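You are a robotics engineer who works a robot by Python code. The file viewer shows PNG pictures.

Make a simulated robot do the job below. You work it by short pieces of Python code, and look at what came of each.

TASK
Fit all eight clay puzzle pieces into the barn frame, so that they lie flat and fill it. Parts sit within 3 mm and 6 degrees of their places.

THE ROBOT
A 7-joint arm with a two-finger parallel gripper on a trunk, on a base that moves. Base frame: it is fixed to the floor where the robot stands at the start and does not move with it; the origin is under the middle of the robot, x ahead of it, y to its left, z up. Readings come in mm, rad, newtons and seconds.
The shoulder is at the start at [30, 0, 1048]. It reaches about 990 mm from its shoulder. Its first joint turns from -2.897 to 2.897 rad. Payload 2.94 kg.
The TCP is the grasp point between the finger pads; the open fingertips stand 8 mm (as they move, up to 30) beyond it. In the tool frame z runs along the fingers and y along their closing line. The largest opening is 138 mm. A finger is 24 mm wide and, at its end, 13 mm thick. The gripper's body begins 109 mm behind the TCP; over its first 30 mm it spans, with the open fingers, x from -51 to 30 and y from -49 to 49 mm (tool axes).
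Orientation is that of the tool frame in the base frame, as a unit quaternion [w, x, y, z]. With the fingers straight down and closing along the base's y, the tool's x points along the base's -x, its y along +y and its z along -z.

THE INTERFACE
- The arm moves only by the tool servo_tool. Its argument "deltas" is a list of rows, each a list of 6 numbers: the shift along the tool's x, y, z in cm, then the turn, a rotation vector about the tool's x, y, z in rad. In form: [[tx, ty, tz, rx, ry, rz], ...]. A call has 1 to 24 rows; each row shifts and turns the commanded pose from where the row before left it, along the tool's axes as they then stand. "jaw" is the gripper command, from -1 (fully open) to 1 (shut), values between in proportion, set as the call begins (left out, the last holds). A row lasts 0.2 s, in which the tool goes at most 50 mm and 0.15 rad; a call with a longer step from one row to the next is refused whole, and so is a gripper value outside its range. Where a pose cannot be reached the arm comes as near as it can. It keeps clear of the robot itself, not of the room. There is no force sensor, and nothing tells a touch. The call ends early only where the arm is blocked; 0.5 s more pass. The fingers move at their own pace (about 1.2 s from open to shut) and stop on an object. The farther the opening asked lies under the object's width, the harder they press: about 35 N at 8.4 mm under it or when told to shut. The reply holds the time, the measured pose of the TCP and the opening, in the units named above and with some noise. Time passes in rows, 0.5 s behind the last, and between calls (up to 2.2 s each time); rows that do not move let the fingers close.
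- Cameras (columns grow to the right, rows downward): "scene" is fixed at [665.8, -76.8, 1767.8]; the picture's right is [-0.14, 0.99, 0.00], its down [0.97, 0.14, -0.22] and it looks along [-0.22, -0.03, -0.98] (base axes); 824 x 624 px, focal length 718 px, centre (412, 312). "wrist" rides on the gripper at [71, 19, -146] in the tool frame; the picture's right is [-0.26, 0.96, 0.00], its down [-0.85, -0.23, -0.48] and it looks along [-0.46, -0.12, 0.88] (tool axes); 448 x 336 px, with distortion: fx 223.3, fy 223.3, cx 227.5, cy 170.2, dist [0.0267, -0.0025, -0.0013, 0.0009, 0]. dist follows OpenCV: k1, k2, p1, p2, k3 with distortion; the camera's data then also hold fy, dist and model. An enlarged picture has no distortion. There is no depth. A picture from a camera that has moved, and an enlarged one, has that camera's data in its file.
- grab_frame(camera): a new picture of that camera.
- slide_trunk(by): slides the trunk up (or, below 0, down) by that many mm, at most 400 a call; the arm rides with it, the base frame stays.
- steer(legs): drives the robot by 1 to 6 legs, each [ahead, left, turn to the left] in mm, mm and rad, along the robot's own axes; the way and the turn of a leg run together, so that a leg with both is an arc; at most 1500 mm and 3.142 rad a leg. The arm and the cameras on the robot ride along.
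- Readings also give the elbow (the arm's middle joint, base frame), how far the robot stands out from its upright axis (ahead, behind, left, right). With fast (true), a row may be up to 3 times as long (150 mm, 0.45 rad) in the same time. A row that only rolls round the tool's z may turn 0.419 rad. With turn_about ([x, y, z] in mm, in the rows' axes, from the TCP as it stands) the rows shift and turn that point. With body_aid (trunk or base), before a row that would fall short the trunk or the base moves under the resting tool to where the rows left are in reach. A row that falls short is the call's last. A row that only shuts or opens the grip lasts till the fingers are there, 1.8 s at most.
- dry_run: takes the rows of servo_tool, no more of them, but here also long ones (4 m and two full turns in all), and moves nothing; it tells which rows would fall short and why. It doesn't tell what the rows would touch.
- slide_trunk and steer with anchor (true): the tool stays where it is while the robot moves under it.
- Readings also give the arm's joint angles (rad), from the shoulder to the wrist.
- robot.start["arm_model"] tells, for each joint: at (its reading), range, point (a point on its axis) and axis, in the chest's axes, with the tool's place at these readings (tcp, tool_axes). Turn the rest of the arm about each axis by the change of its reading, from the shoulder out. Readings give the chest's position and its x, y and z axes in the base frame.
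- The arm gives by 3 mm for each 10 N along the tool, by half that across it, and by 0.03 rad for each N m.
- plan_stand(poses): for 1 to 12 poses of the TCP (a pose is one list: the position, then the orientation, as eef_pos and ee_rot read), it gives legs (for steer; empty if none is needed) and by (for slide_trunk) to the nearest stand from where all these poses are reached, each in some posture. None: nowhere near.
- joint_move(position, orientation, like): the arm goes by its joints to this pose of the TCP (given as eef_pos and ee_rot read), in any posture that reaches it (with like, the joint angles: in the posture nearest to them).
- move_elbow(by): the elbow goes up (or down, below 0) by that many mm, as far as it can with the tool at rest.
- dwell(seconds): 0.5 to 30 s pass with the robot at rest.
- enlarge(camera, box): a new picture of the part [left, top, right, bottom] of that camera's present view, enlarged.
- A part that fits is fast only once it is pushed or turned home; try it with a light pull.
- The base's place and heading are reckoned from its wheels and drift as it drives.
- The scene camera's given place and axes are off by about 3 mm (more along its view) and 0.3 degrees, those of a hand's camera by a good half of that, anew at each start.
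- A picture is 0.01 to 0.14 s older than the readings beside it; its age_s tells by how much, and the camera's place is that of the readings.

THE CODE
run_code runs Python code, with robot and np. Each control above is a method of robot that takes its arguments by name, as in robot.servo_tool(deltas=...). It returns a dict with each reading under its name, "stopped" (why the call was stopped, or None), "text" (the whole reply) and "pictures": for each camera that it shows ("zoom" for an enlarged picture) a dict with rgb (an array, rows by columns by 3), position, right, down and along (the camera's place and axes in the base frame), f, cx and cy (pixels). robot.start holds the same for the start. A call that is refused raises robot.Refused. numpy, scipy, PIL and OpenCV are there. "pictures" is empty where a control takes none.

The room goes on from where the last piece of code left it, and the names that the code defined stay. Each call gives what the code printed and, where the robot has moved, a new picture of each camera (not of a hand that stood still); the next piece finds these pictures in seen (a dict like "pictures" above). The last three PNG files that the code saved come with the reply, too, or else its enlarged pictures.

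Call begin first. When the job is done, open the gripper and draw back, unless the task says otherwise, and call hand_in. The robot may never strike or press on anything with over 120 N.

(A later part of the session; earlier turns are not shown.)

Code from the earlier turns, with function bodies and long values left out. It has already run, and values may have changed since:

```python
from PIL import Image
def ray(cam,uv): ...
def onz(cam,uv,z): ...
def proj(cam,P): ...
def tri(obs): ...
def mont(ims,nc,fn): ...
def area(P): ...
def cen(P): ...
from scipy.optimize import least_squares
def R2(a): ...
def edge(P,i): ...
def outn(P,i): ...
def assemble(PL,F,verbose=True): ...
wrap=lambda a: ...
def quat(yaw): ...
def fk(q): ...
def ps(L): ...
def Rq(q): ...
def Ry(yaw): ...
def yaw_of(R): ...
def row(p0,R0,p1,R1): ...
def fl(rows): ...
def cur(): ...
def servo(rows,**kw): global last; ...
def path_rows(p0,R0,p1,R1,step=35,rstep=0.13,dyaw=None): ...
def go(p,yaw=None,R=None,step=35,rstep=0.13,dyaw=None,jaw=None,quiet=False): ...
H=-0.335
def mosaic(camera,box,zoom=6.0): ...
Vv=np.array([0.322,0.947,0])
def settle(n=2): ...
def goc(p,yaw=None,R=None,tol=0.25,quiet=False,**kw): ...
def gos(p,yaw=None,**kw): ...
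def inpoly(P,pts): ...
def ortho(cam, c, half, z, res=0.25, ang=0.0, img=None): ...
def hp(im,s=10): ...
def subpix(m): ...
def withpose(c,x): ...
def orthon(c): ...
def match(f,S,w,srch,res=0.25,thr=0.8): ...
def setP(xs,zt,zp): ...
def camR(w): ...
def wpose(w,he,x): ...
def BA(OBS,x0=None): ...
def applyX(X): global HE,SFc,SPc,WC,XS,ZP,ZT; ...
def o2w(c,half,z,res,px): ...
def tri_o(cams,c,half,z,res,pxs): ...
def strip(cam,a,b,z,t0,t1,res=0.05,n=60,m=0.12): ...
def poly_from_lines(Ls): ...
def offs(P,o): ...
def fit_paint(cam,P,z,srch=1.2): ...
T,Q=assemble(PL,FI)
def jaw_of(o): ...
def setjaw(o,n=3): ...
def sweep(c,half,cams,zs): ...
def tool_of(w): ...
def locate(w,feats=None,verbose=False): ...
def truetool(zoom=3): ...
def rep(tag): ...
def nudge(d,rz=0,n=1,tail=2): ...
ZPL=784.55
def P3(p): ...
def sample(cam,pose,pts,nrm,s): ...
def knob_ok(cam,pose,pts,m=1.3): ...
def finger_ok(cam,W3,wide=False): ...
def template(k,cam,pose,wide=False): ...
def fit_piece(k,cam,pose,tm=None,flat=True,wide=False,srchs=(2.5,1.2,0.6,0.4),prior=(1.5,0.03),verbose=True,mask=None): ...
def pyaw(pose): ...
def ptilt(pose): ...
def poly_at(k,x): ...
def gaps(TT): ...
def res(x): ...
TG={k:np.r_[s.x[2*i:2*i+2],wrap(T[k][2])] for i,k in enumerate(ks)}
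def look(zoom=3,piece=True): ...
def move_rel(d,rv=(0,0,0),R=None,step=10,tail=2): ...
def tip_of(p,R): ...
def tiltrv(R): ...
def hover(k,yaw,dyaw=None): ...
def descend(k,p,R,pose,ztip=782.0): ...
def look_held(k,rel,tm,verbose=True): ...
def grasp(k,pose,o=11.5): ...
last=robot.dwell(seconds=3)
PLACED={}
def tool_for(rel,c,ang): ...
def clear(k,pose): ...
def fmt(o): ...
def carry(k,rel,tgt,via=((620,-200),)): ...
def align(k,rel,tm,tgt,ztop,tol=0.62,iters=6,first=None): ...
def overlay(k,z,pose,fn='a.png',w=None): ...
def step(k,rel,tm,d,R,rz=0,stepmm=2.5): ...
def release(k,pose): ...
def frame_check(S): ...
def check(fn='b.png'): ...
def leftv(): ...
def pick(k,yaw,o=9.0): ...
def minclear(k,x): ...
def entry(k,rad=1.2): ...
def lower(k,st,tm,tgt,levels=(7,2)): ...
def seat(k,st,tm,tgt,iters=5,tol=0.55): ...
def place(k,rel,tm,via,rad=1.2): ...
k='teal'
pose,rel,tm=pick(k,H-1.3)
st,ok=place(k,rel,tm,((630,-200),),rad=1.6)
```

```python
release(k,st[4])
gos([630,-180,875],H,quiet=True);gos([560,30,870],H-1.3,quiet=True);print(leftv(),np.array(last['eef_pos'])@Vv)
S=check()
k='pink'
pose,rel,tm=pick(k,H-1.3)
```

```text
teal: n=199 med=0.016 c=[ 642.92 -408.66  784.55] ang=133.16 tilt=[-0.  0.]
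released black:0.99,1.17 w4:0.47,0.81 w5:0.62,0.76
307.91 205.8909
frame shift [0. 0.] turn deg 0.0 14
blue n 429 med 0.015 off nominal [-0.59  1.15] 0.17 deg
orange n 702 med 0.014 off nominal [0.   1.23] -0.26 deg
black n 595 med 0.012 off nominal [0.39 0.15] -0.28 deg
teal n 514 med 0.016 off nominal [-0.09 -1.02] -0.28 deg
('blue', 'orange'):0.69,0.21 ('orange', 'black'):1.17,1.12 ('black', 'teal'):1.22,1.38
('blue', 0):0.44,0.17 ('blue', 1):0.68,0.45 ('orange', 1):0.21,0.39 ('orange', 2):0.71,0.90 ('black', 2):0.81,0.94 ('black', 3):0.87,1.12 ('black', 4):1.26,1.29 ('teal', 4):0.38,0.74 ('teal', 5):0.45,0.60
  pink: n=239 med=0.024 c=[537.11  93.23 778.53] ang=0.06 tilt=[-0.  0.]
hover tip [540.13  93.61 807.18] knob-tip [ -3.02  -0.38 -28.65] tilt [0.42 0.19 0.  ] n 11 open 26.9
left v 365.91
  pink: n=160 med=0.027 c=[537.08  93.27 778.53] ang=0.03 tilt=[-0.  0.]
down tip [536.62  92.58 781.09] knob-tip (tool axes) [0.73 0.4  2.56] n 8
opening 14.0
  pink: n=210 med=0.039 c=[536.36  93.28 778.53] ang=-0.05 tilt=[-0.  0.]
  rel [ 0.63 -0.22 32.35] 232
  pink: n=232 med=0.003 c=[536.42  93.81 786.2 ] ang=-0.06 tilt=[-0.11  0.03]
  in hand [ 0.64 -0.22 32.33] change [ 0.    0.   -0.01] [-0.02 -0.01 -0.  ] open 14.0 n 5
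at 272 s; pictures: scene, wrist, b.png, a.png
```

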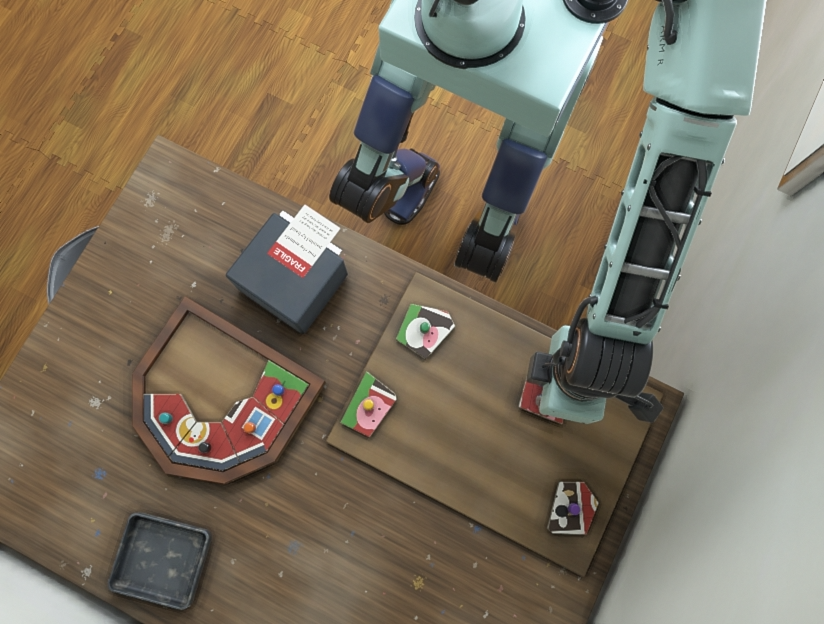

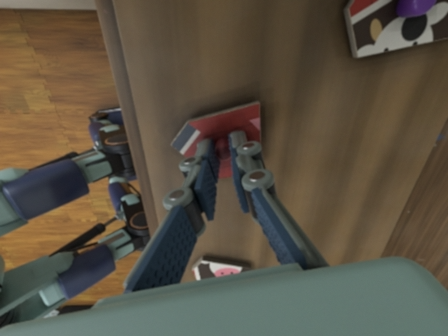

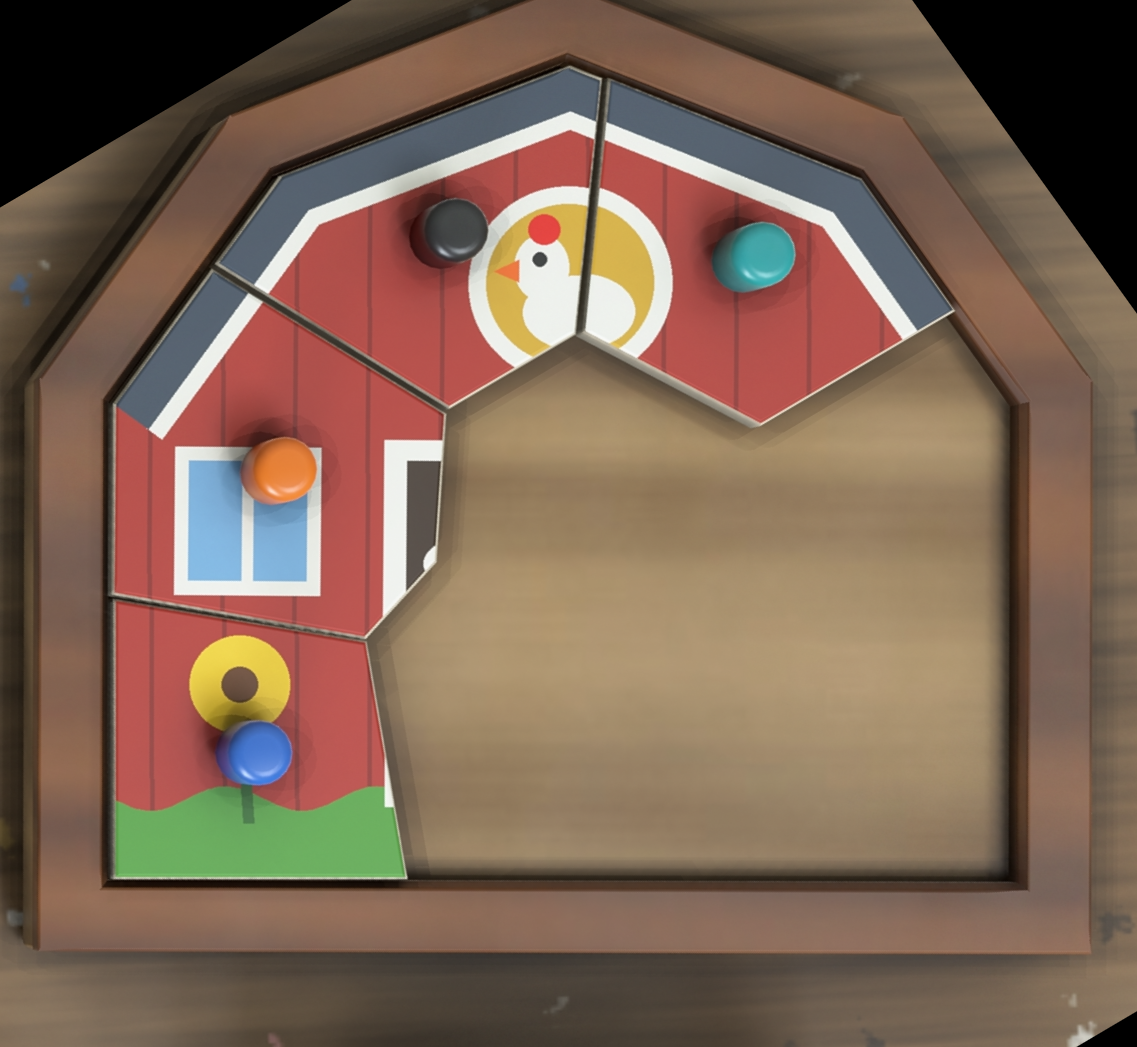

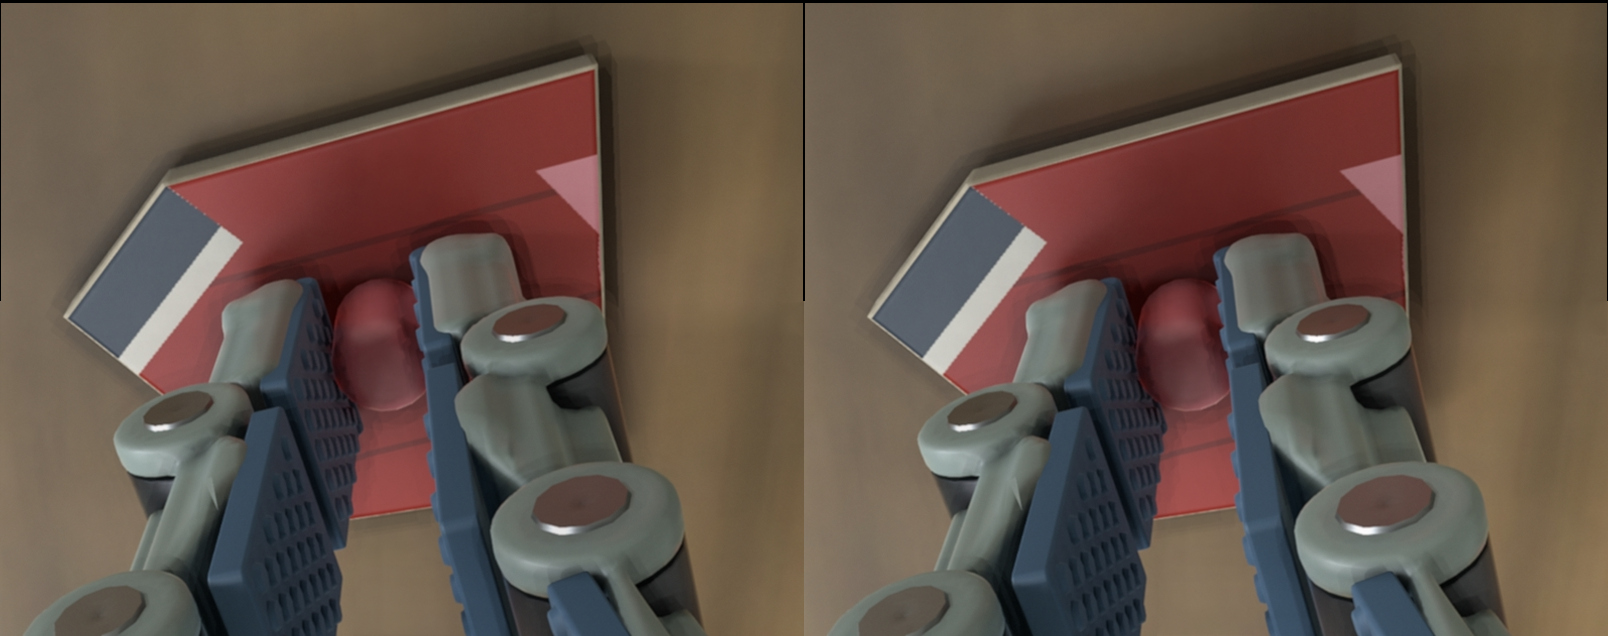

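```python
st,ok=place(k,rel,tm,((630,-200),),rad=1.8)
```

```text
carried [580.0, -418.6, 854.8] 14.0 [0.236, 0.86, -0.019, 1.187, 0.017, 1.103, -1.772]
entry [ 1.14 -1.3   1.2 ]
  pink: n=209 med=0.009 c=[ 578.7  -420.08  797.95] ang=161.57 tilt=[-0.16 -0.03]
  in hand [ 0.62 -0.23 32.44] change [-0.02 -0.01  0.1 ] [0.05 0.06 0.01] open 14.0 n 23
  err grid [-0.5   2.26 -0.4 ] ang -0.28 |  teal:0.93,0.53 w5:0.13,0.04 w6:-0.28,-0.50
  pink: n=208 med=0.009 c=[ 578.48 -418.15  797.83] ang=161.56 tilt=[-0.1  -0.07]
  in hand [ 0.62 -0.23 32.42] change [-0.   -0.   -0.02] [ 0.01 -0.05  0.01] open 14.0 n 23
  err grid [-0.6   0.31 -0.28] ang -0.27 |  teal:0.86,0.46 w5:2.07,1.97 w6:1.42,1.20
  pink: n=209 med=0.009 c=[ 578.99 -418.32  791.48] ang=161.57 tilt=[-0.1  -0.03]
  in hand [ 0.62 -0.23 32.41] change [ 0.    0.   -0.01] [-0.03  0.02 -0.01] open 14.0 n 21
  to target (grid) [ 0.02 -0.83 -6.93] ang -0.28 | teal:0.38,-0.02 w5:1.79,1.69 w6:1.46,1.24
  pink: n=203 med=0.008 c=[ 577.98 -418.59  786.26] ang=161.57 tilt=[-0.08 -0.01]
  in hand [ 0.62 -0.23 32.43] change [-0.   -0.    0.02] [-0.01  0.03 -0.  ] open 14.0 n 21
  to target (grid) [ 1.06 -0.73 -1.71] ang -0.28 | teal:1.42,1.02 w5:1.75,1.65 w6:0.83,0.60
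  pink: n=204 med=0.009 c=[ 579.01 -418.45  784.56] ang=161.59 tilt=[-0.13  0.09]
  in hand [ 0.63 -0.23 32.42] change [ 0.01  0.   -0.01] [-0.09  0.03 -0.02] open 14.0 n 21
  to target (grid) [ 0.02 -0.7  -0.01] ang -0.30 | teal:0.39,-0.03 w5:1.67,1.56 w6:1.36,1.11
  pink: n=204 med=0.009 c=[ 579.12 -419.49  785.08] ang=161.58 tilt=[-0.15  0.05]
  in hand [ 0.62 -0.23 32.44] change [-0.   -0.    0.02] [0.04 0.   0.01] open 14.0 n 21
  to target (grid) [ 0.08  0.34 -0.53] ang -0.29 | teal:0.43,0.02 w5:0.62,0.52 w6:0.44,0.20
True
at 295 s; pictures: scene, wrist, b.png
```

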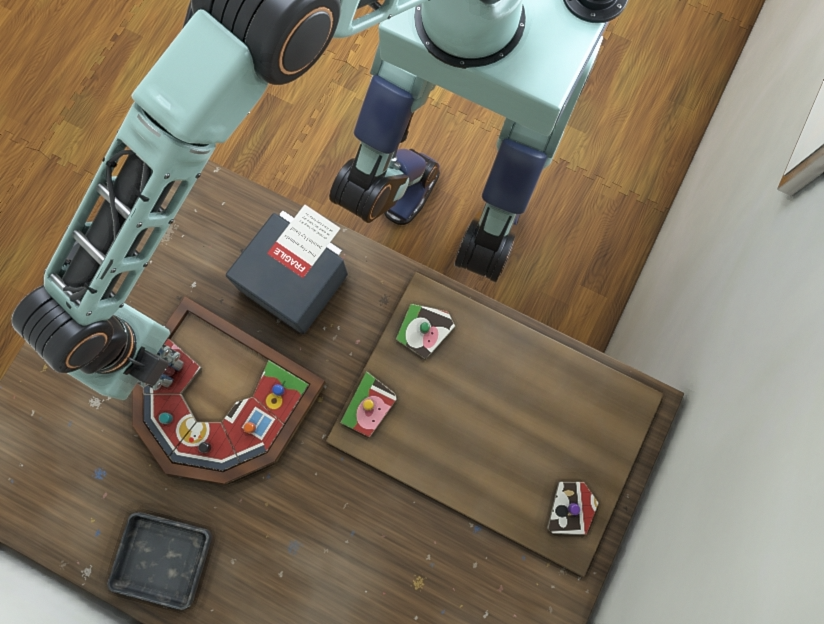

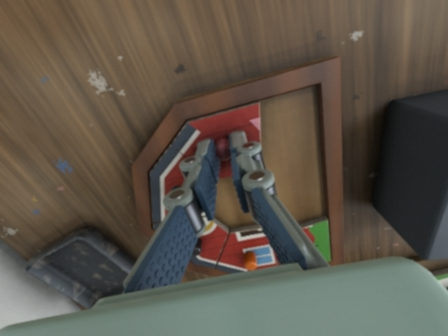

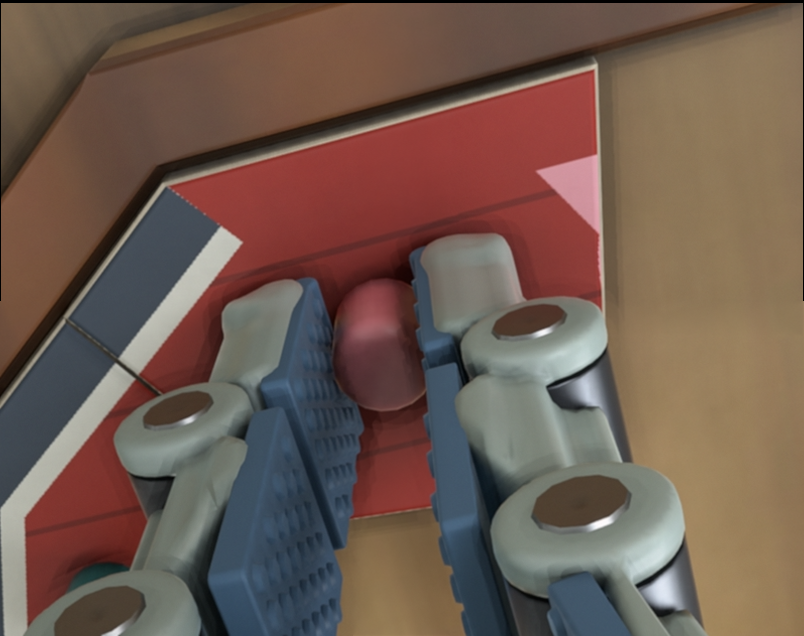

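```python
release(k,st[4])
gos([620,-200,875],H+1.2,quiet=True);gos([600,-60,870],H+1.2,quiet=True)
S=check()
k='yellow'
pose,rel,tm=pick(k,H+1.2)
```

```text
pink: n=159 med=0.023 c=[ 579.02 -419.59  784.55] ang=161.63 tilt=[-0.  0.]
released teal:0.56,0.10 w5:0.57,0.44 w6:0.32,0.03
frame shift [0. 0.] turn deg 0.0 14
blue n 426 med 0.014 off nominal [-0.59  1.15] 0.16 deg
orange n 702 med 0.014 off nominal [0.   1.23] -0.26 deg
black n 600 med 0.012 off nominal [0.39 0.15] -0.28 deg
teal n 522 med 0.016 off nominal [-0.1  -1.02] -0.29 deg
pink n 386 med 0.016 off nominal [-0.49 -1.27] 0.32 deg
('blue', 'orange'):0.69,0.21 ('orange', 'black'):1.17,1.12 ('pink', 'teal'):0.56,0.12 ('black', 'teal'):1.23,1.38
('blue', 0):0.43,0.17 ('blue', 1):0.68,0.45 ('orange', 1):0.21,0.39 ('orange', 2):0.71,0.90 ('black', 2):0.81,0.94 ('black', 3):0.87,1.12 ('black', 4):1.26,1.29 ('teal', 4):0.38,0.75 ('teal', 5):0.45,0.60 ('pink', 5):0.44,0.32 ('pink', 6):0.21,-0.07
  yellow: n=171 med=0.022 c=[ 586.45 -143.22  778.53] ang=0.04 tilt=[-0.  0.]
hover tip [ 586.5  -144.39  804.48] knob-tip [ -0.05   1.17 -25.95] tilt [-0.1  -0.22  0.  ] n 25 open 27.3
left v 229.91
  yellow: n=119 med=0.018 c=[ 586.43 -143.24  778.53] ang=-0.00 tilt=[-0.  0.]
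down tip [ 586.28 -143.45  781.58] knob-tip (tool axes) [-0.26  0.01  3.05] n 24
opening 14.0
  yellow: n=157 med=0.018 c=[ 586.59 -143.38  778.53] ang=-0.15 tilt=[-0.  0.]
  rel [-0.27 -0.17 32.53] 157
  yellow: n=157 med=0.002 c=[ 585.83 -143.52  785.69] ang=-0.14 tilt=[0.01 0.04]
  in hand [-0.27 -0.17 32.53] change [ 0. -0.  0.] [-0.01 -0.   -0.01] open 14.0 n 21
at 314 s; pictures: scene, wrist, b.png, a.png
```

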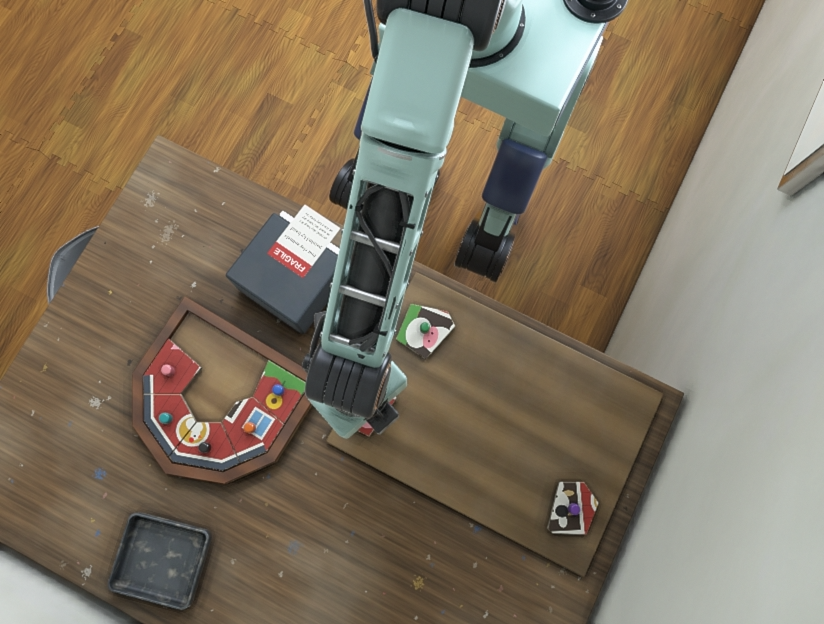

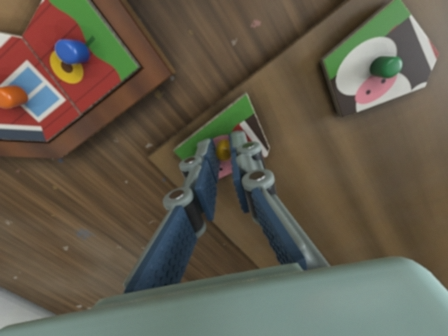

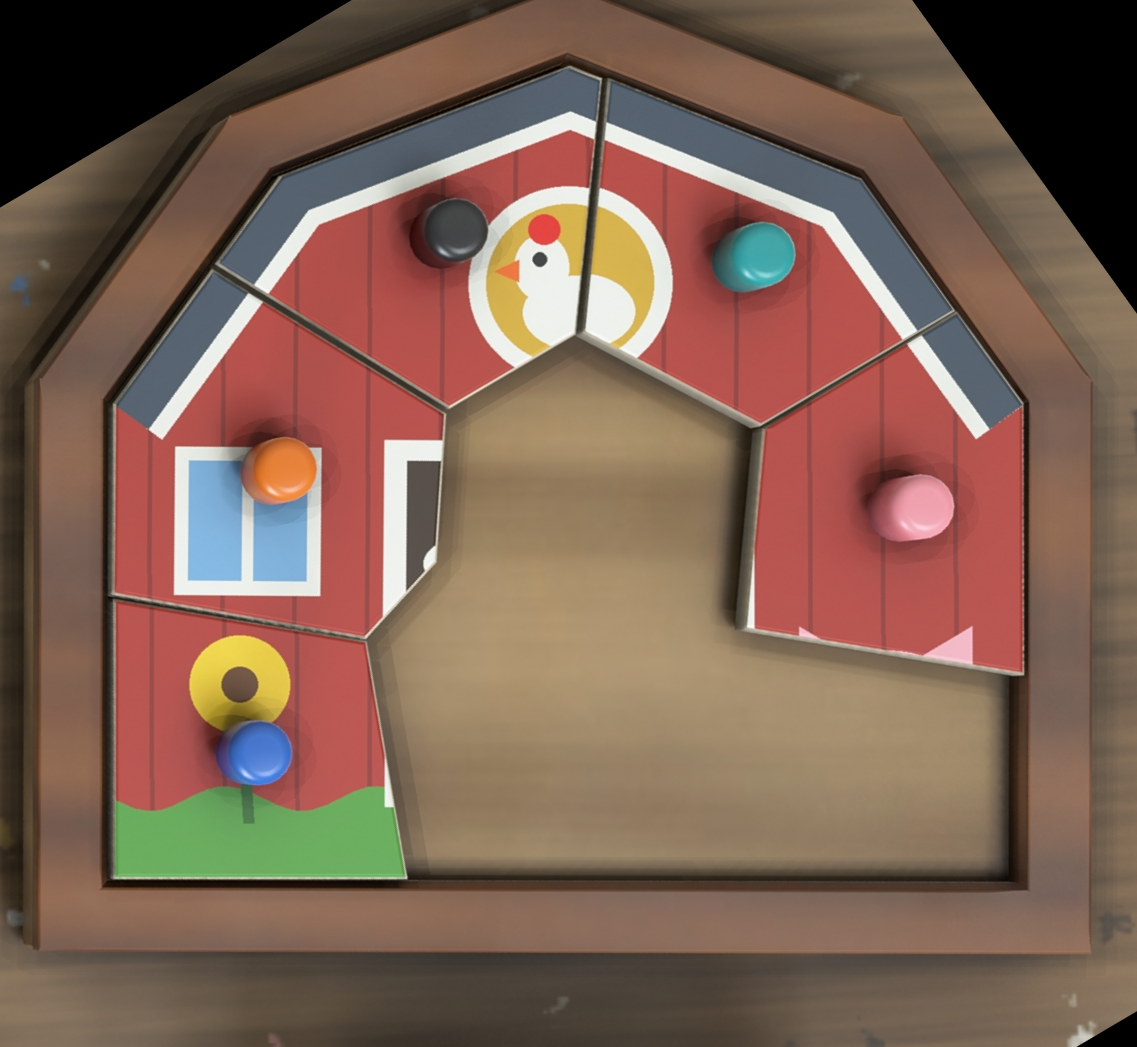

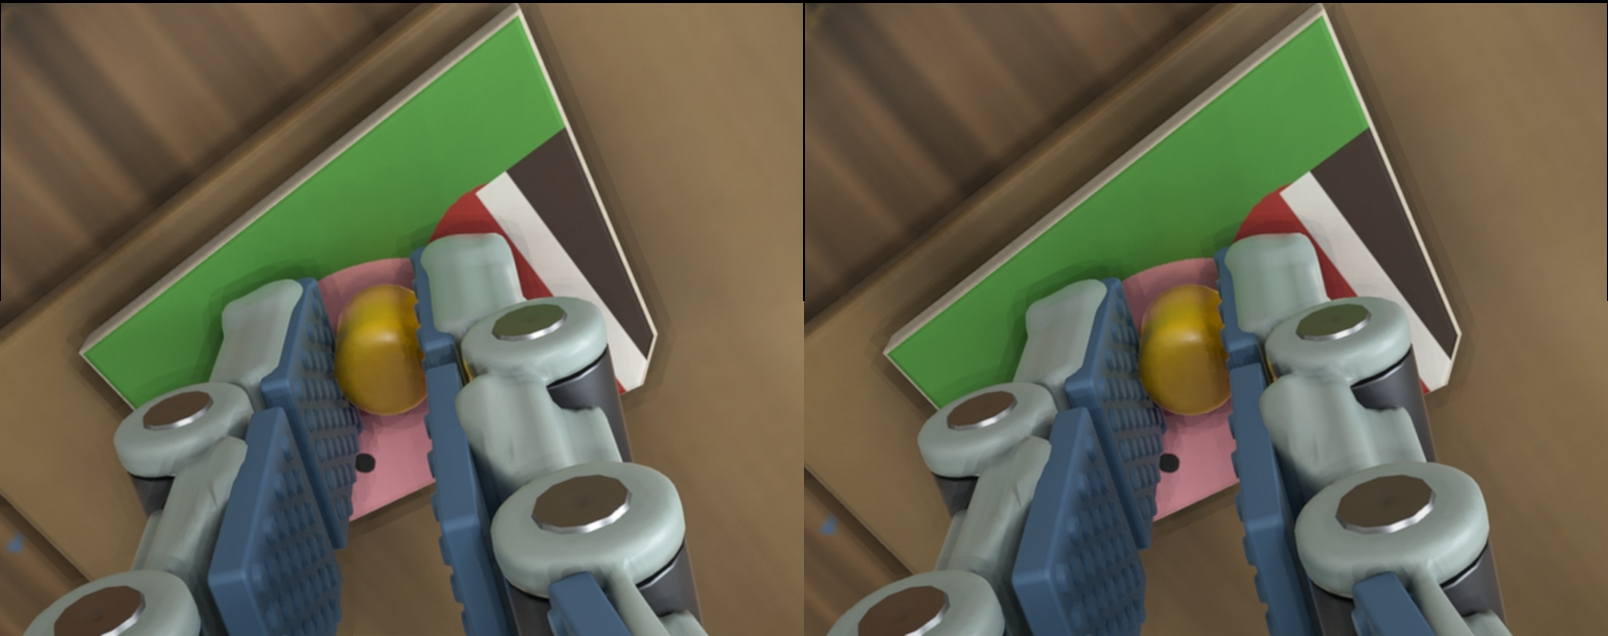

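```python
st,ok=place(k,rel,tm,((635,-220),),rad=2.6)
```

```text
carried [530.6, -385.4, 852.0] 14.0 [-0.065, 0.75, -0.473, 1.499, 0.384, 0.995, -0.058]
entry [0.74 1.3  2.2 ]
  yellow: n=145 med=0.005 c=[ 529.4 -389.8  798.7] ang=-94.45 tilt=[ 0.05 -0.16]
  in hand [-0.24 -0.17 32.47] change [ 0.04  0.   -0.06] [-0.04  0.1  -0.02] open 14.0 n 24
  err grid [ 2.67  3.58 -1.15] ang -0.29 |  pink:0.67,0.67 w0:0.69,0.31 w6:-1.08,-1.37
  yellow: n=144 med=0.006 c=[ 531.97 -385.88  798.12] ang=-94.45 tilt=[ 0.05 -0.16]
  in hand [-0.24 -0.17 32.46] change [-0.    0.   -0.01] [-0.02 -0.05 -0.01] open 14.0 n 24
  err grid [-0.5   0.12 -0.57] ang -0.30 |  pink:0.55,0.55 w0:1.56,1.16 w6:3.53,3.24
  yellow: n=145 med=0.006 c=[ 531.63 -385.14  792.1 ] ang=-94.44 tilt=[ 0.09 -0.07]
  in hand [-0.24 -0.17 32.48] change [-0.   -0.    0.02] [ 0.01  0.07 -0.  ] open 14.0 n 22
  to target (grid) [-1.93 -2.62 -7.55] ang -0.30 | pink:1.23,1.22 w0:0.97,0.57 w6:4.09,3.79
  yellow: n=145 med=0.006 c=[ 532.77 -385.91  787.61] ang=-94.44 tilt=[ 0.04 -0.18]
  in hand [-0.24 -0.17 32.46] change [ 0.    0.   -0.02] [-0.04 -0.07 -0.01] open 14.0 n 21
  to target (grid) [-2.92 -1.68 -3.06] ang -0.31 | pink:-0.14,-0.15 w0:2.31,1.91 w6:3.82,3.51
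  yellow: n=145 med=0.007 c=[ 529.61 -388.38  784.67] ang=-94.45 tilt=[ 0.08 -0.15]
  in hand [-0.24 -0.17 32.48] change [ 0.   -0.    0.02] [ 0.01  0.05 -0.  ] open 14.0 n 20
  to target (grid) [ 0.59  0.25 -0.12] ang -0.29 | pink:1.23,1.23 w0:0.35,-0.04 w6:0.31,0.03
  yellow: n=144 med=0.006 c=[ 530.65 -388.22  784.62] ang=-94.42 tilt=[ 0.05 -0.18]
  in hand [-0.24 -0.17 32.46] change [ 0.    0.   -0.02] [-0.02 -0.06 -0.01] open 14.0 n 20
  to target (grid) [-0.46  0.26 -0.07] ang -0.33 | pink:0.44,0.41 w0:1.27,0.84 w6:0.87,0.56
True
at 331 s; pictures: scene, wrist, b.png
```

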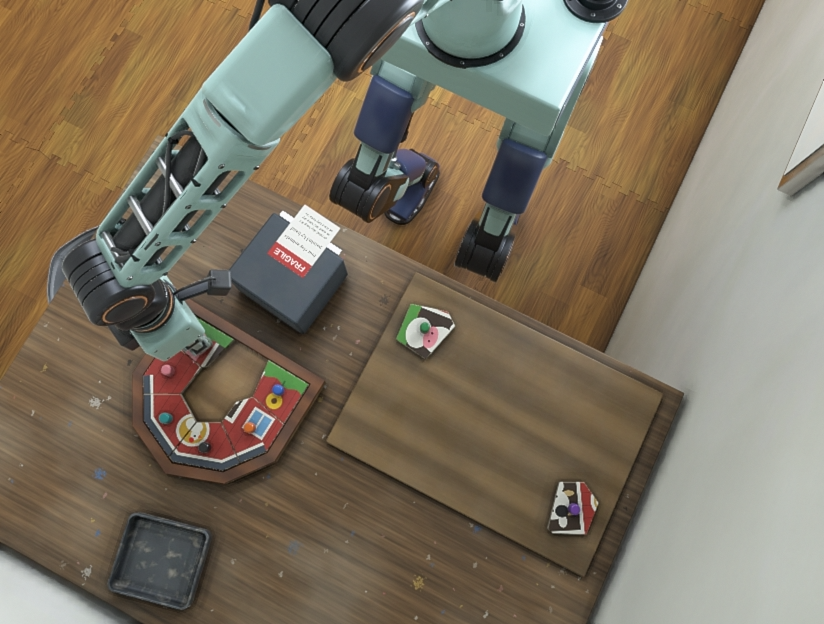

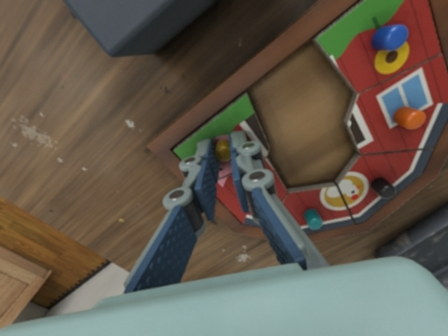

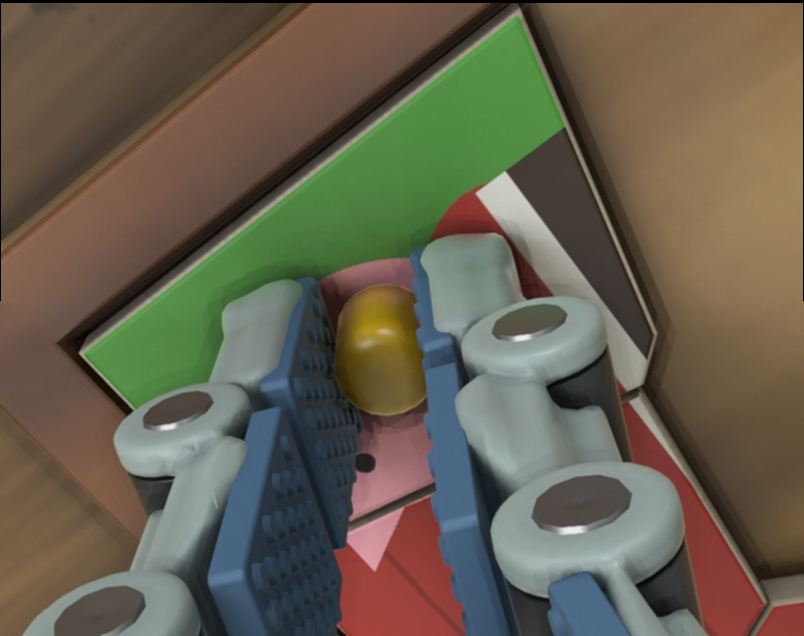

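```python
for it in range(2):
    p,R,w,z,pose,rel=st
    if clear(k,pose)['w0'].mean()<0.6: break
    st=step(k,rel,tm,(-0.6,0,0),R,stepmm=1)
```

```text
yellow: n=144 med=0.006 c=[ 530.62 -388.22  784.63] ang=-94.42 tilt=[ 0.04 -0.19]
  in hand [-0.24 -0.17 32.46] change [-0. -0.  0.] [ 0.01 -0.   -0.  ] open 14.0 n 20
  to target (grid) [-0.43  0.26 -0.08] ang -0.33 | pink:0.48,0.44 w0:1.23,0.80 w6:0.86,0.54
  yellow: n=145 med=0.006 c=[ 529.57 -388.38  784.59] ang=-94.49 tilt=[ 0.05 -0.15]
  in hand [-0.24 -0.17 32.48] change [-0.    0.    0.02] [0.03 0.07 0.01] open 14.0 n 21
  to target (grid) [ 0.63  0.24 -0.04] ang -0.25 | pink:1.24,1.29 w0:0.28,-0.05 w6:0.29,0.03
at 333 s; pictures: scene, wrist, 2365_zoom.png, 2366_zoom.png, 2367_zoom.png
```

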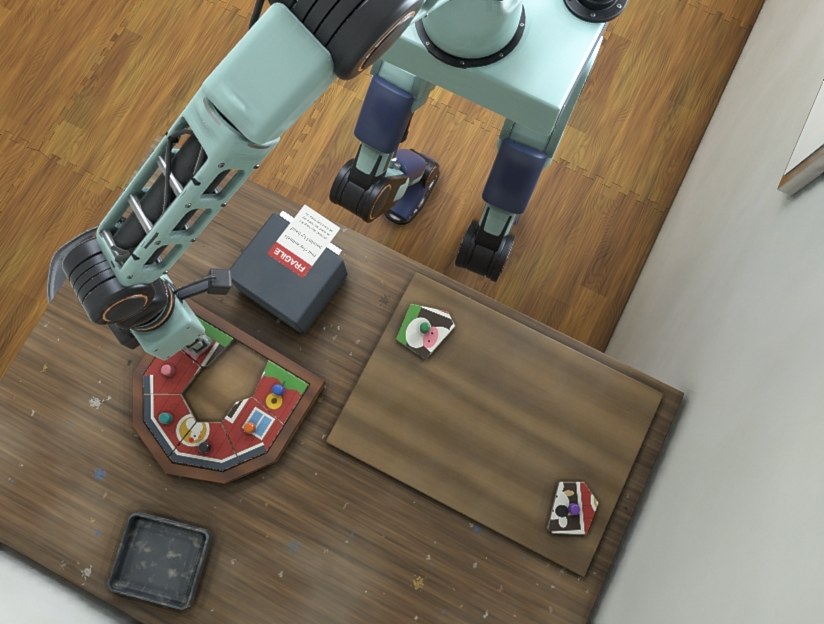

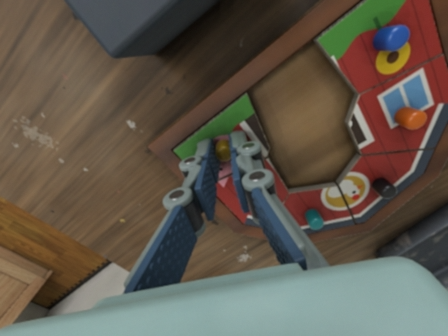

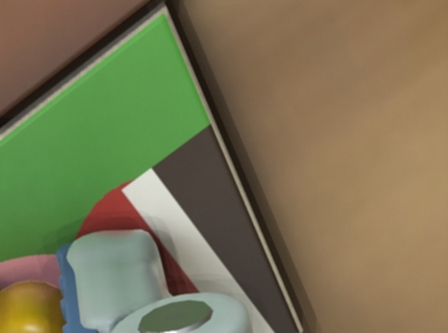

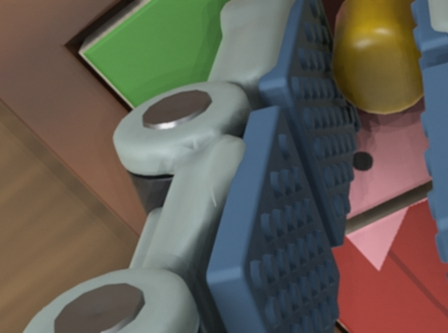

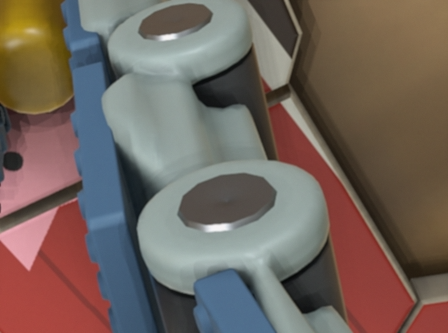

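```python
release(k,st[4])
gos([620,-220,885],H,quiet=True);gos([520,-60,875],H+0.5,quiet=True)
S=check()
k='green'
pose,rel,tm=pick(k,H+0.5)
```

```text
yellow: n=77 med=0.025 c=[ 529.55 -388.39  784.55] ang=-94.57 tilt=[-0.  0.]
released pink:1.22,1.36 w0:0.21,-0.01 w6:0.24,0.04
frame shift [0. 0.] turn deg 0.0 14
blue n 423 med 0.014 off nominal [-0.6   1.15] 0.16 deg
orange n 703 med 0.014 off nominal [-0.01  1.23] -0.26 deg
black n 602 med 0.012 off nominal [0.38 0.15] -0.28 deg
teal n 522 med 0.016 off nominal [-0.1  -1.02] -0.28 deg
pink n 386 med 0.015 off nominal [-0.31 -1.31] 0.36 deg
yellow n 389 med 0.015 off nominal [-1.71 -0.65] 0.22 deg
('blue', 'orange'):0.69,0.21 ('yellow', 'pink'):1.53,1.67 ('orange', 'black'):1.17,1.12 ('pink', 'teal'):0.40,-0.08 ('black', 'teal'):1.22,1.38
('blue', 0):0.43,0.16 ('yellow', 0):0.10,-0.18 ('blue', 1):0.68,0.45 ('orange', 1):0.21,0.39 ('orange', 2):0.72,0.91 ('black', 2):0.82,0.95 ('black', 3):0.87,1.13 ('black', 4):1.26,1.29 ('teal', 4):0.38,0.75 ('teal', 5):0.45,0.60 ('pink', 5):0.38,0.24 ('pink', 6):0.25,-0.07 ('yellow', 6):0.27,0.04
  green: n=210 med=0.015 c=[470.58 -82.2  778.53] ang=0.01 tilt=[-0.  0.]
hover tip [470.45 -82.69 805.53] knob-tip [  0.13   0.49 -27.  ] tilt [ 0.01 -0.16  0.  ] n 26 open 26.9
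left v 229.91
  green: n=181 med=0.014 c=[470.57 -82.22 778.53] ang=0.04 tilt=[-0.  0.]
down tip [470.27 -81.58 781.17] knob-tip (tool axes) [-0.2  -0.68  2.64] n 23
opening 14.2
  green: n=207 med=0.020 c=[470.46 -81.53 778.53] ang=0.17 tilt=[-0.  0.]
  rel [-0.2  -0.01 32.24] 212
  green: n=212 med=0.003 c=[470.39 -81.54 786.69] ang=0.15 tilt=[0.02 0.01]
  in hand [-0.2  -0.   32.24] change [-0.  0.  0.] [-0.02 -0.03 -0.  ] open 14.2 n 19
at 352 s; pictures: scene, wrist, b.png, a.png
```

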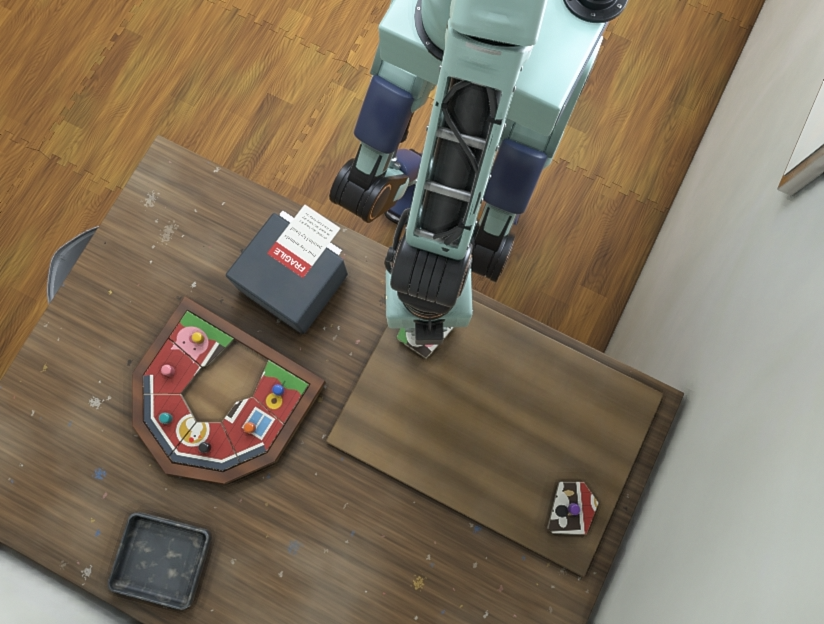

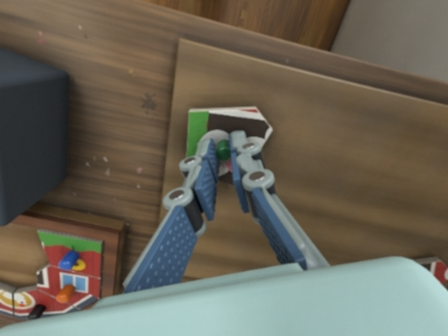

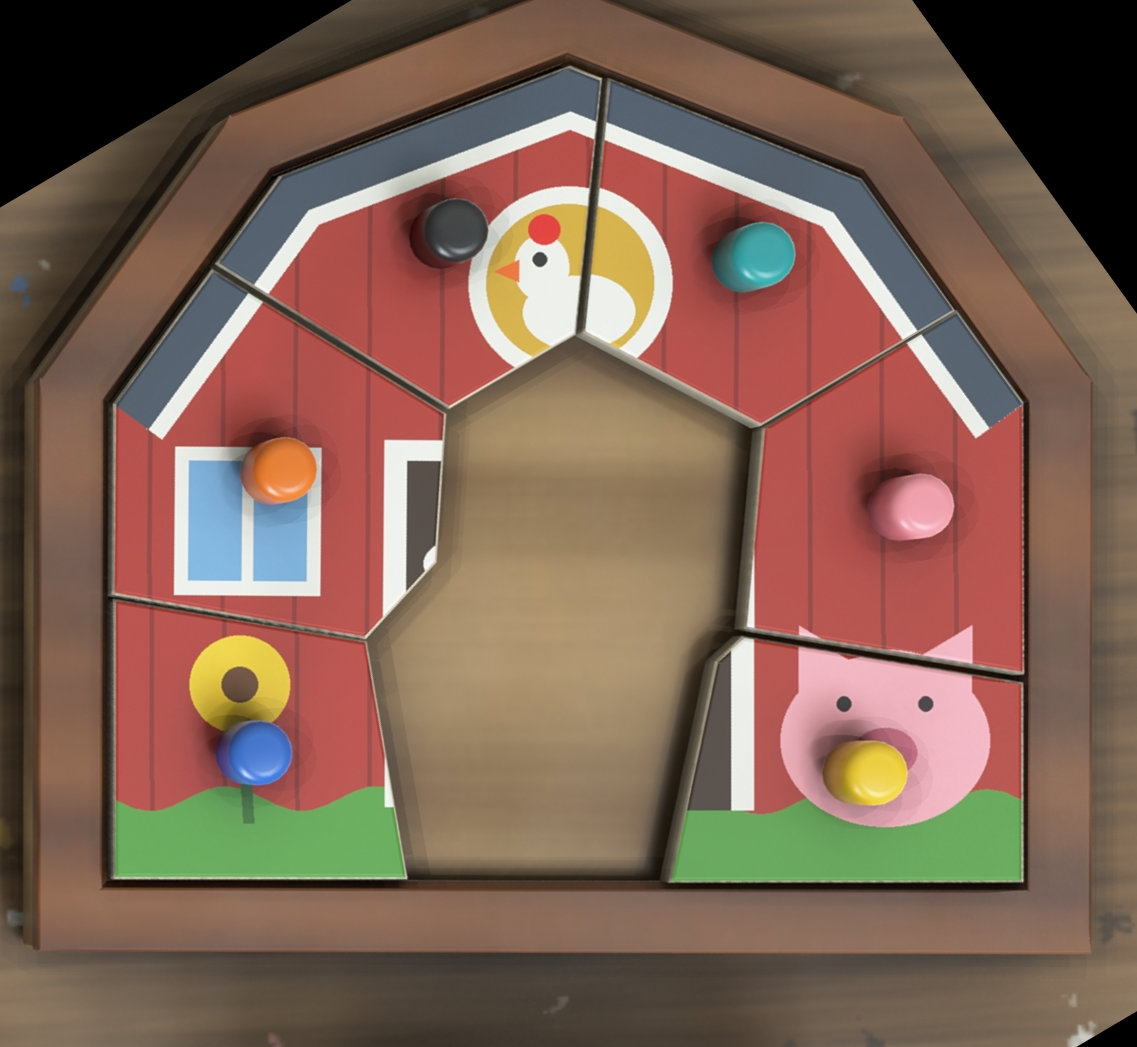

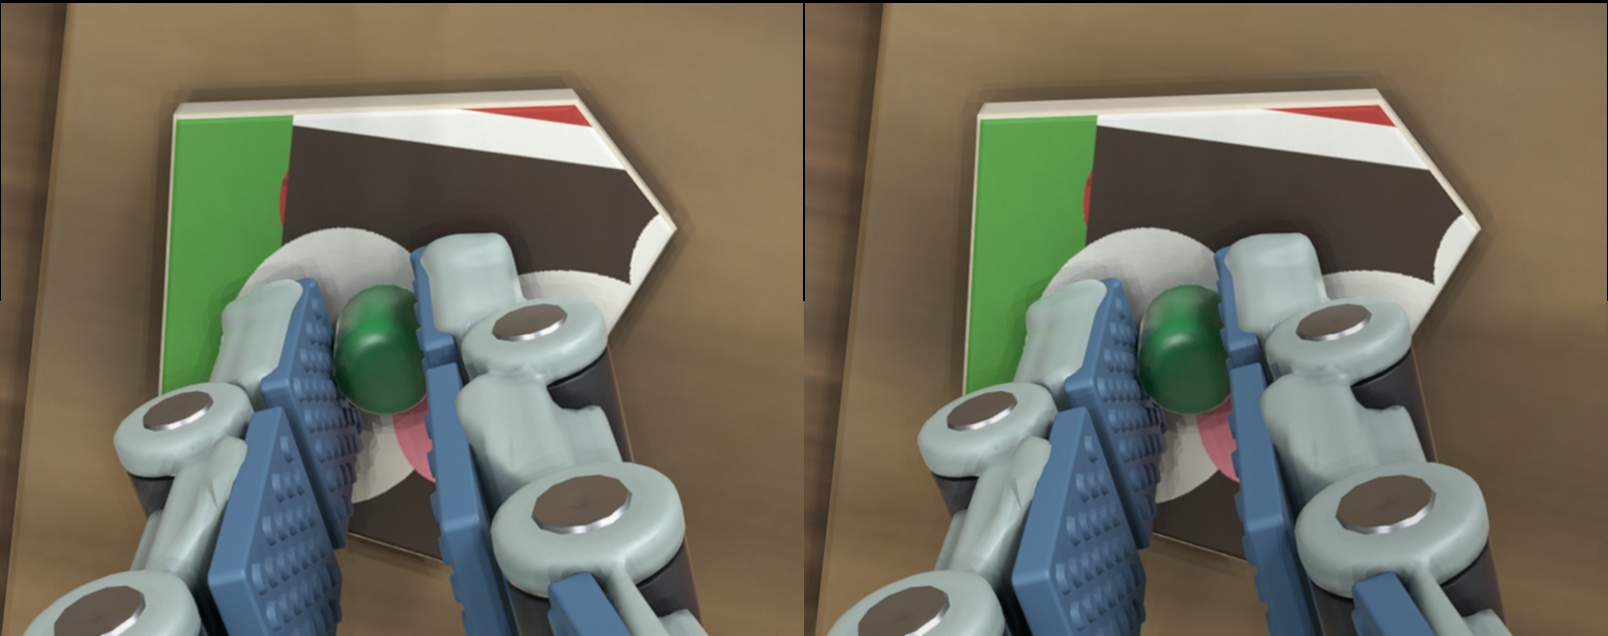

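```python
def replan(ks):
    def res(x):
        TT=dict(PLACED);TT.update({k:np.r_[x[3*i:3*i+2],x[3*i+2]/50] for i,k in enumerate(ks)});gp,gw=gaps(TT)
        r=[np.exp(-(v-(0.35 if 'purple' in key else 0))/0.4) for key,v in gp.items() if set(key)&set(ks)]+[np.exp(-(v+0.15)/0.4) for key,v in gw.items() if key[0] in ks]
        return np.concatenate(r)
    s=least_squares(res,np.concatenate([TG[k]*[1,1,50] for k in ks]),gtol=1e-14,ftol=1e-12)
    for i,k in enumerate(ks): TG[k]=s.x[3*i:3*i+3]/[1,1,50]
    TT=dict(PLACED);TT.update({k:TG[k] for k in ks});gp,gw=gaps(TT)
    for k in ks: print(k,TG[k][:2]-T[k][:2],np.degrees(wrap(TG[k][2]-T[k][2])))
    print(fmt({a:v for a,v in {**gp,**gw}.items() if set(a)&set(ks)}))
replan(['green','purple'])
st,ok=place(k,rel,tm,((600,-120),(630,-220)),rad=1.5)
```

```text
green [-0.92  0.54] 0.0337889891685505
purple [-0.49 -0.12] -0.06845846090756791
('blue', 'green'):0.76,0.77 ('green', 'orange'):1.36,1.25 ('green', 'purple'):0.90,0.88 ('green', 'yellow'):1.58,1.69 ('yellow', 'purple'):1.16,1.48 ('orange', 'purple'):1.54,1.57 ('pink', 'purple'):1.47,1.05 ('purple', 'black'):1.05,0.97 ('purple', 'teal'):1.08,0.90 ('green', 0):0.40,0.42
carried [562.7, -324.3, 852.9] 14.2 [-0.298, 0.782, -0.639, 1.517, 0.518, 1.018, 0.75]
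entry [ 1.09  0.5  -0.8 ]
  green: n=146 med=0.007 c=[ 563.56 -327.14  798.78] ang=-98.81 tilt=[-0.31 -0.2 ]
  in hand [-0.21  0.01 32.25] change [-0.01  0.01  0.  ] [-0.3  -0.27 -0.07] open 14.2 n 12
  err grid [ 0.83  0.18 -1.23] ang 0.13 |  blue:1.97,1.86 orange:2.08,2.02 yellow:0.44,0.66 w0:0.50,0.64
  green: n=146 med=0.007 c=[ 564.61 -327.01  798.59] ang=-98.80 tilt=[-0.31 -0.22]
  in hand [-0.22  0.01 32.26] change [-0.    0.    0.02] [-0.03 -0.01 -0.01] open 14.2 n 12
  err grid [-0.22  0.22 -1.04] ang 0.12 |  blue:1.61,1.51 orange:1.08,1.02 yellow:1.14,1.36 w0:1.41,1.55
  green: n=144 med=0.006 c=[ 565.3  -326.67  792.  ] ang=-98.81 tilt=[-0.31 -0.22]
  in hand [-0.21  0.01 32.26] change [ 0. -0.  0.] [0.   0.01 0.01] open 14.2 n 12
  to target (grid) [-1.33  0.87 -7.45] ang 0.13 | blue:1.12,1.01 orange:0.30,0.24 yellow:1.81,2.04 w0:1.92,2.06
  green: n=145 med=0.007 c=[ 564.58 -326.25  786.28] ang=-98.82 tilt=[-0.31 -0.19]
  in hand [-0.21  0.01 32.25] change [-0.   -0.   -0.01] [ 0.04 -0.01  0.01] open 14.2 n 11
  to target (grid) [-0.68  0.34 -1.73] ang 0.14 | blue:0.88,0.76 orange:0.78,0.73 yellow:1.74,1.98 w0:1.09,1.24
  green: n=143 med=0.006 c=[ 563.83 -326.36  784.58] ang=-98.82 tilt=[-0.27 -0.23]
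  in hand [-0.21  0.01 32.24] change [ 0.01  0.01 -0.02] [0.02 0.04 0.02] open 14.2 n 10
  to target (grid) [ 0.08  0.32 -0.03] ang 0.14 | blue:1.15,1.03 orange:1.50,1.45 yellow:1.23,1.46 w0:0.44,0.59
True
at 370 s; pictures: scene, wrist, b.png
```

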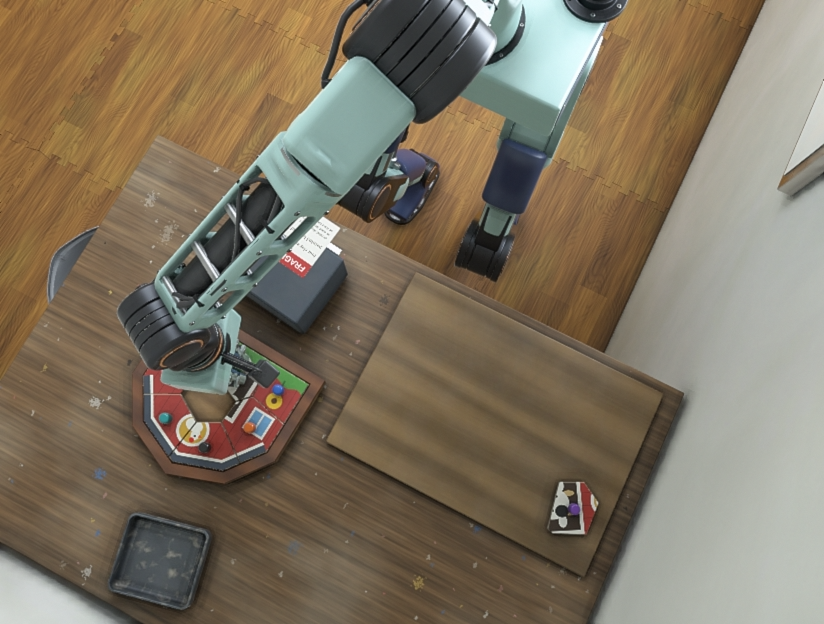

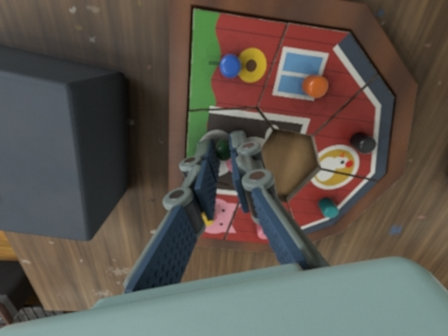

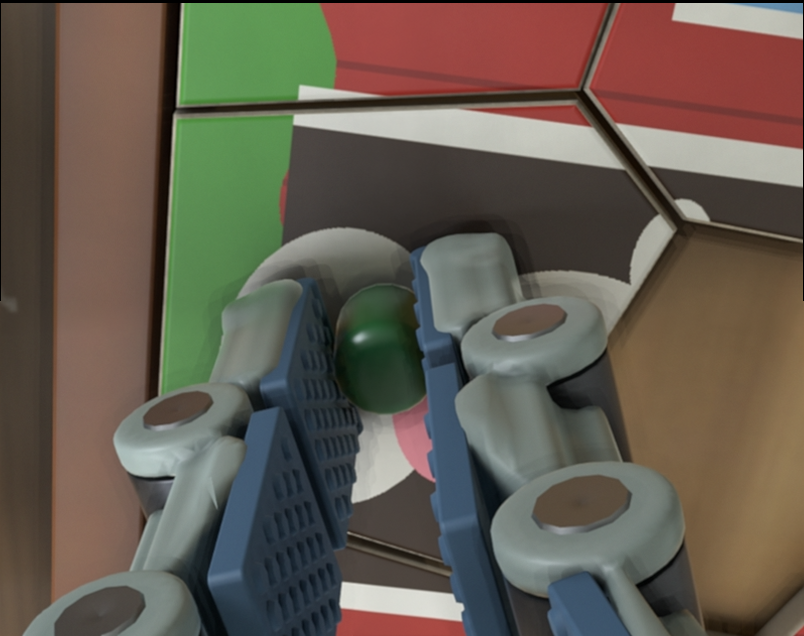

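```python
release(k,st[4])
gos([620,-200,880],H,quiet=True);gos([660,60,870],H,quiet=True)
S=check()
replan(['purple'])
gos([678,125,868],H,step=15,quiet=True);print(leftv(),np.array(last['eef_pos'])@Vv)
assert leftv()-np.array(last['eef_pos'])@Vv<62
k='purple'
pose,rel,tm=pick(k,H)
```

```text
green: n=131 med=0.024 c=[ 563.81 -326.36  784.55] ang=-98.86 tilt=[-0.  0.]
released blue:1.18,1.02 orange:1.52,1.48 yellow:1.20,1.47 w0:0.40,0.59
frame shift [0. 0.] turn deg 0.0 14
blue n 397 med 0.013 off nominal [-0.6   1.14] 0.17 deg
orange n 705 med 0.014 off nominal [-0.01  1.23] -0.26 deg
black n 598 med 0.012 off nominal [0.38 0.15] -0.28 deg
teal n 520 med 0.015 off nominal [-0.11 -1.02] -0.29 deg
pink n 381 med 0.016 off nominal [-0.31 -1.31] 0.36 deg
yellow n 362 med 0.014 off nominal [-1.71 -0.65] 0.22 deg
green n 389 med 0.014 off nominal [-1.04  0.34] -0.21 deg
('blue', 'green'):1.10,0.88 ('blue', 'orange'):0.69,0.21 ('green', 'orange'):1.52,1.51 ('green', 'yellow'):1.24,1.57 ('yellow', 'pink'):1.53,1.66 ('orange', 'black'):1.17,1.12 ('pink', 'teal'):0.40,-0.08 ('black', 'teal'):1.22,1.38
('blue', 0):0.43,0.16 ('green', 0):0.25,0.50 ('yellow', 0):0.10,-0.18 ('blue', 1):0.69,0.45 ('orange', 1):0.22,0.39 ('orange', 2):0.72,0.91 ('black', 2):0.82,0.95 ('black', 3):0.88,1.13 ('black', 4):1.27,1.30 ('teal', 4):0.38,0.75 ('teal', 5):0.45,0.60 ('pink', 5):0.38,0.24 ('pink', 6):0.25,-0.07 ('yellow', 6):0.27,0.04
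purple [-0.47 -0.15] -0.22297219844298197
('green', 'purple'):0.83,0.90 ('yellow', 'purple'):1.19,1.49 ('orange', 'purple'):1.60,1.55 ('pink', 'purple'):1.53,0.99 ('purple', 'black'):0.97,0.99 ('purple', 'teal'):0.99,0.92
389.91 338.21950000000004
  purple: n=261 med=0.022 c=[683.   144.64 778.53] ang=-0.02 tilt=[-0.  0.]
hover tip [682.07 143.48 803.82] knob-tip [  0.94   1.16 -25.29] tilt [-0.5  -0.19  0.  ] n 8 open 27.5
  purple: n=266 med=0.020 c=[683.01 144.64 778.53] ang=-0.01 tilt=[-0.  0.]
hover tip [682.93 144.08 804.7 ] knob-tip [  0.08   0.55 -26.17] tilt [0.22 0.22 0.  ] n 8 open 27.5
left v 410.91
  purple: n=206 med=0.019 c=[683.03 144.62 778.53] ang=-0.01 tilt=[-0.  0.]
down tip [683.03 143.57 780.89] knob-tip (tool axes) [0.34 1.   2.36] n 8
opening 13.8
  purple: n=237 med=0.027 c=[682.72 143.54 778.53] ang=0.13 tilt=[-0.  0.]
  rel [ 0.26 -0.16 32.3 ] 238
  purple: n=238 med=0.003 c=[682.12 144.52 786.64] ang=0.13 tilt=[-0.11 -0.13]
  in hand [ 0.27 -0.16 32.28] change [ 0.   -0.   -0.03] [ 0.01 -0.03  0.01] open 13.8 n 2
at 393 s; pictures: scene, wrist, b.png, a.png
```

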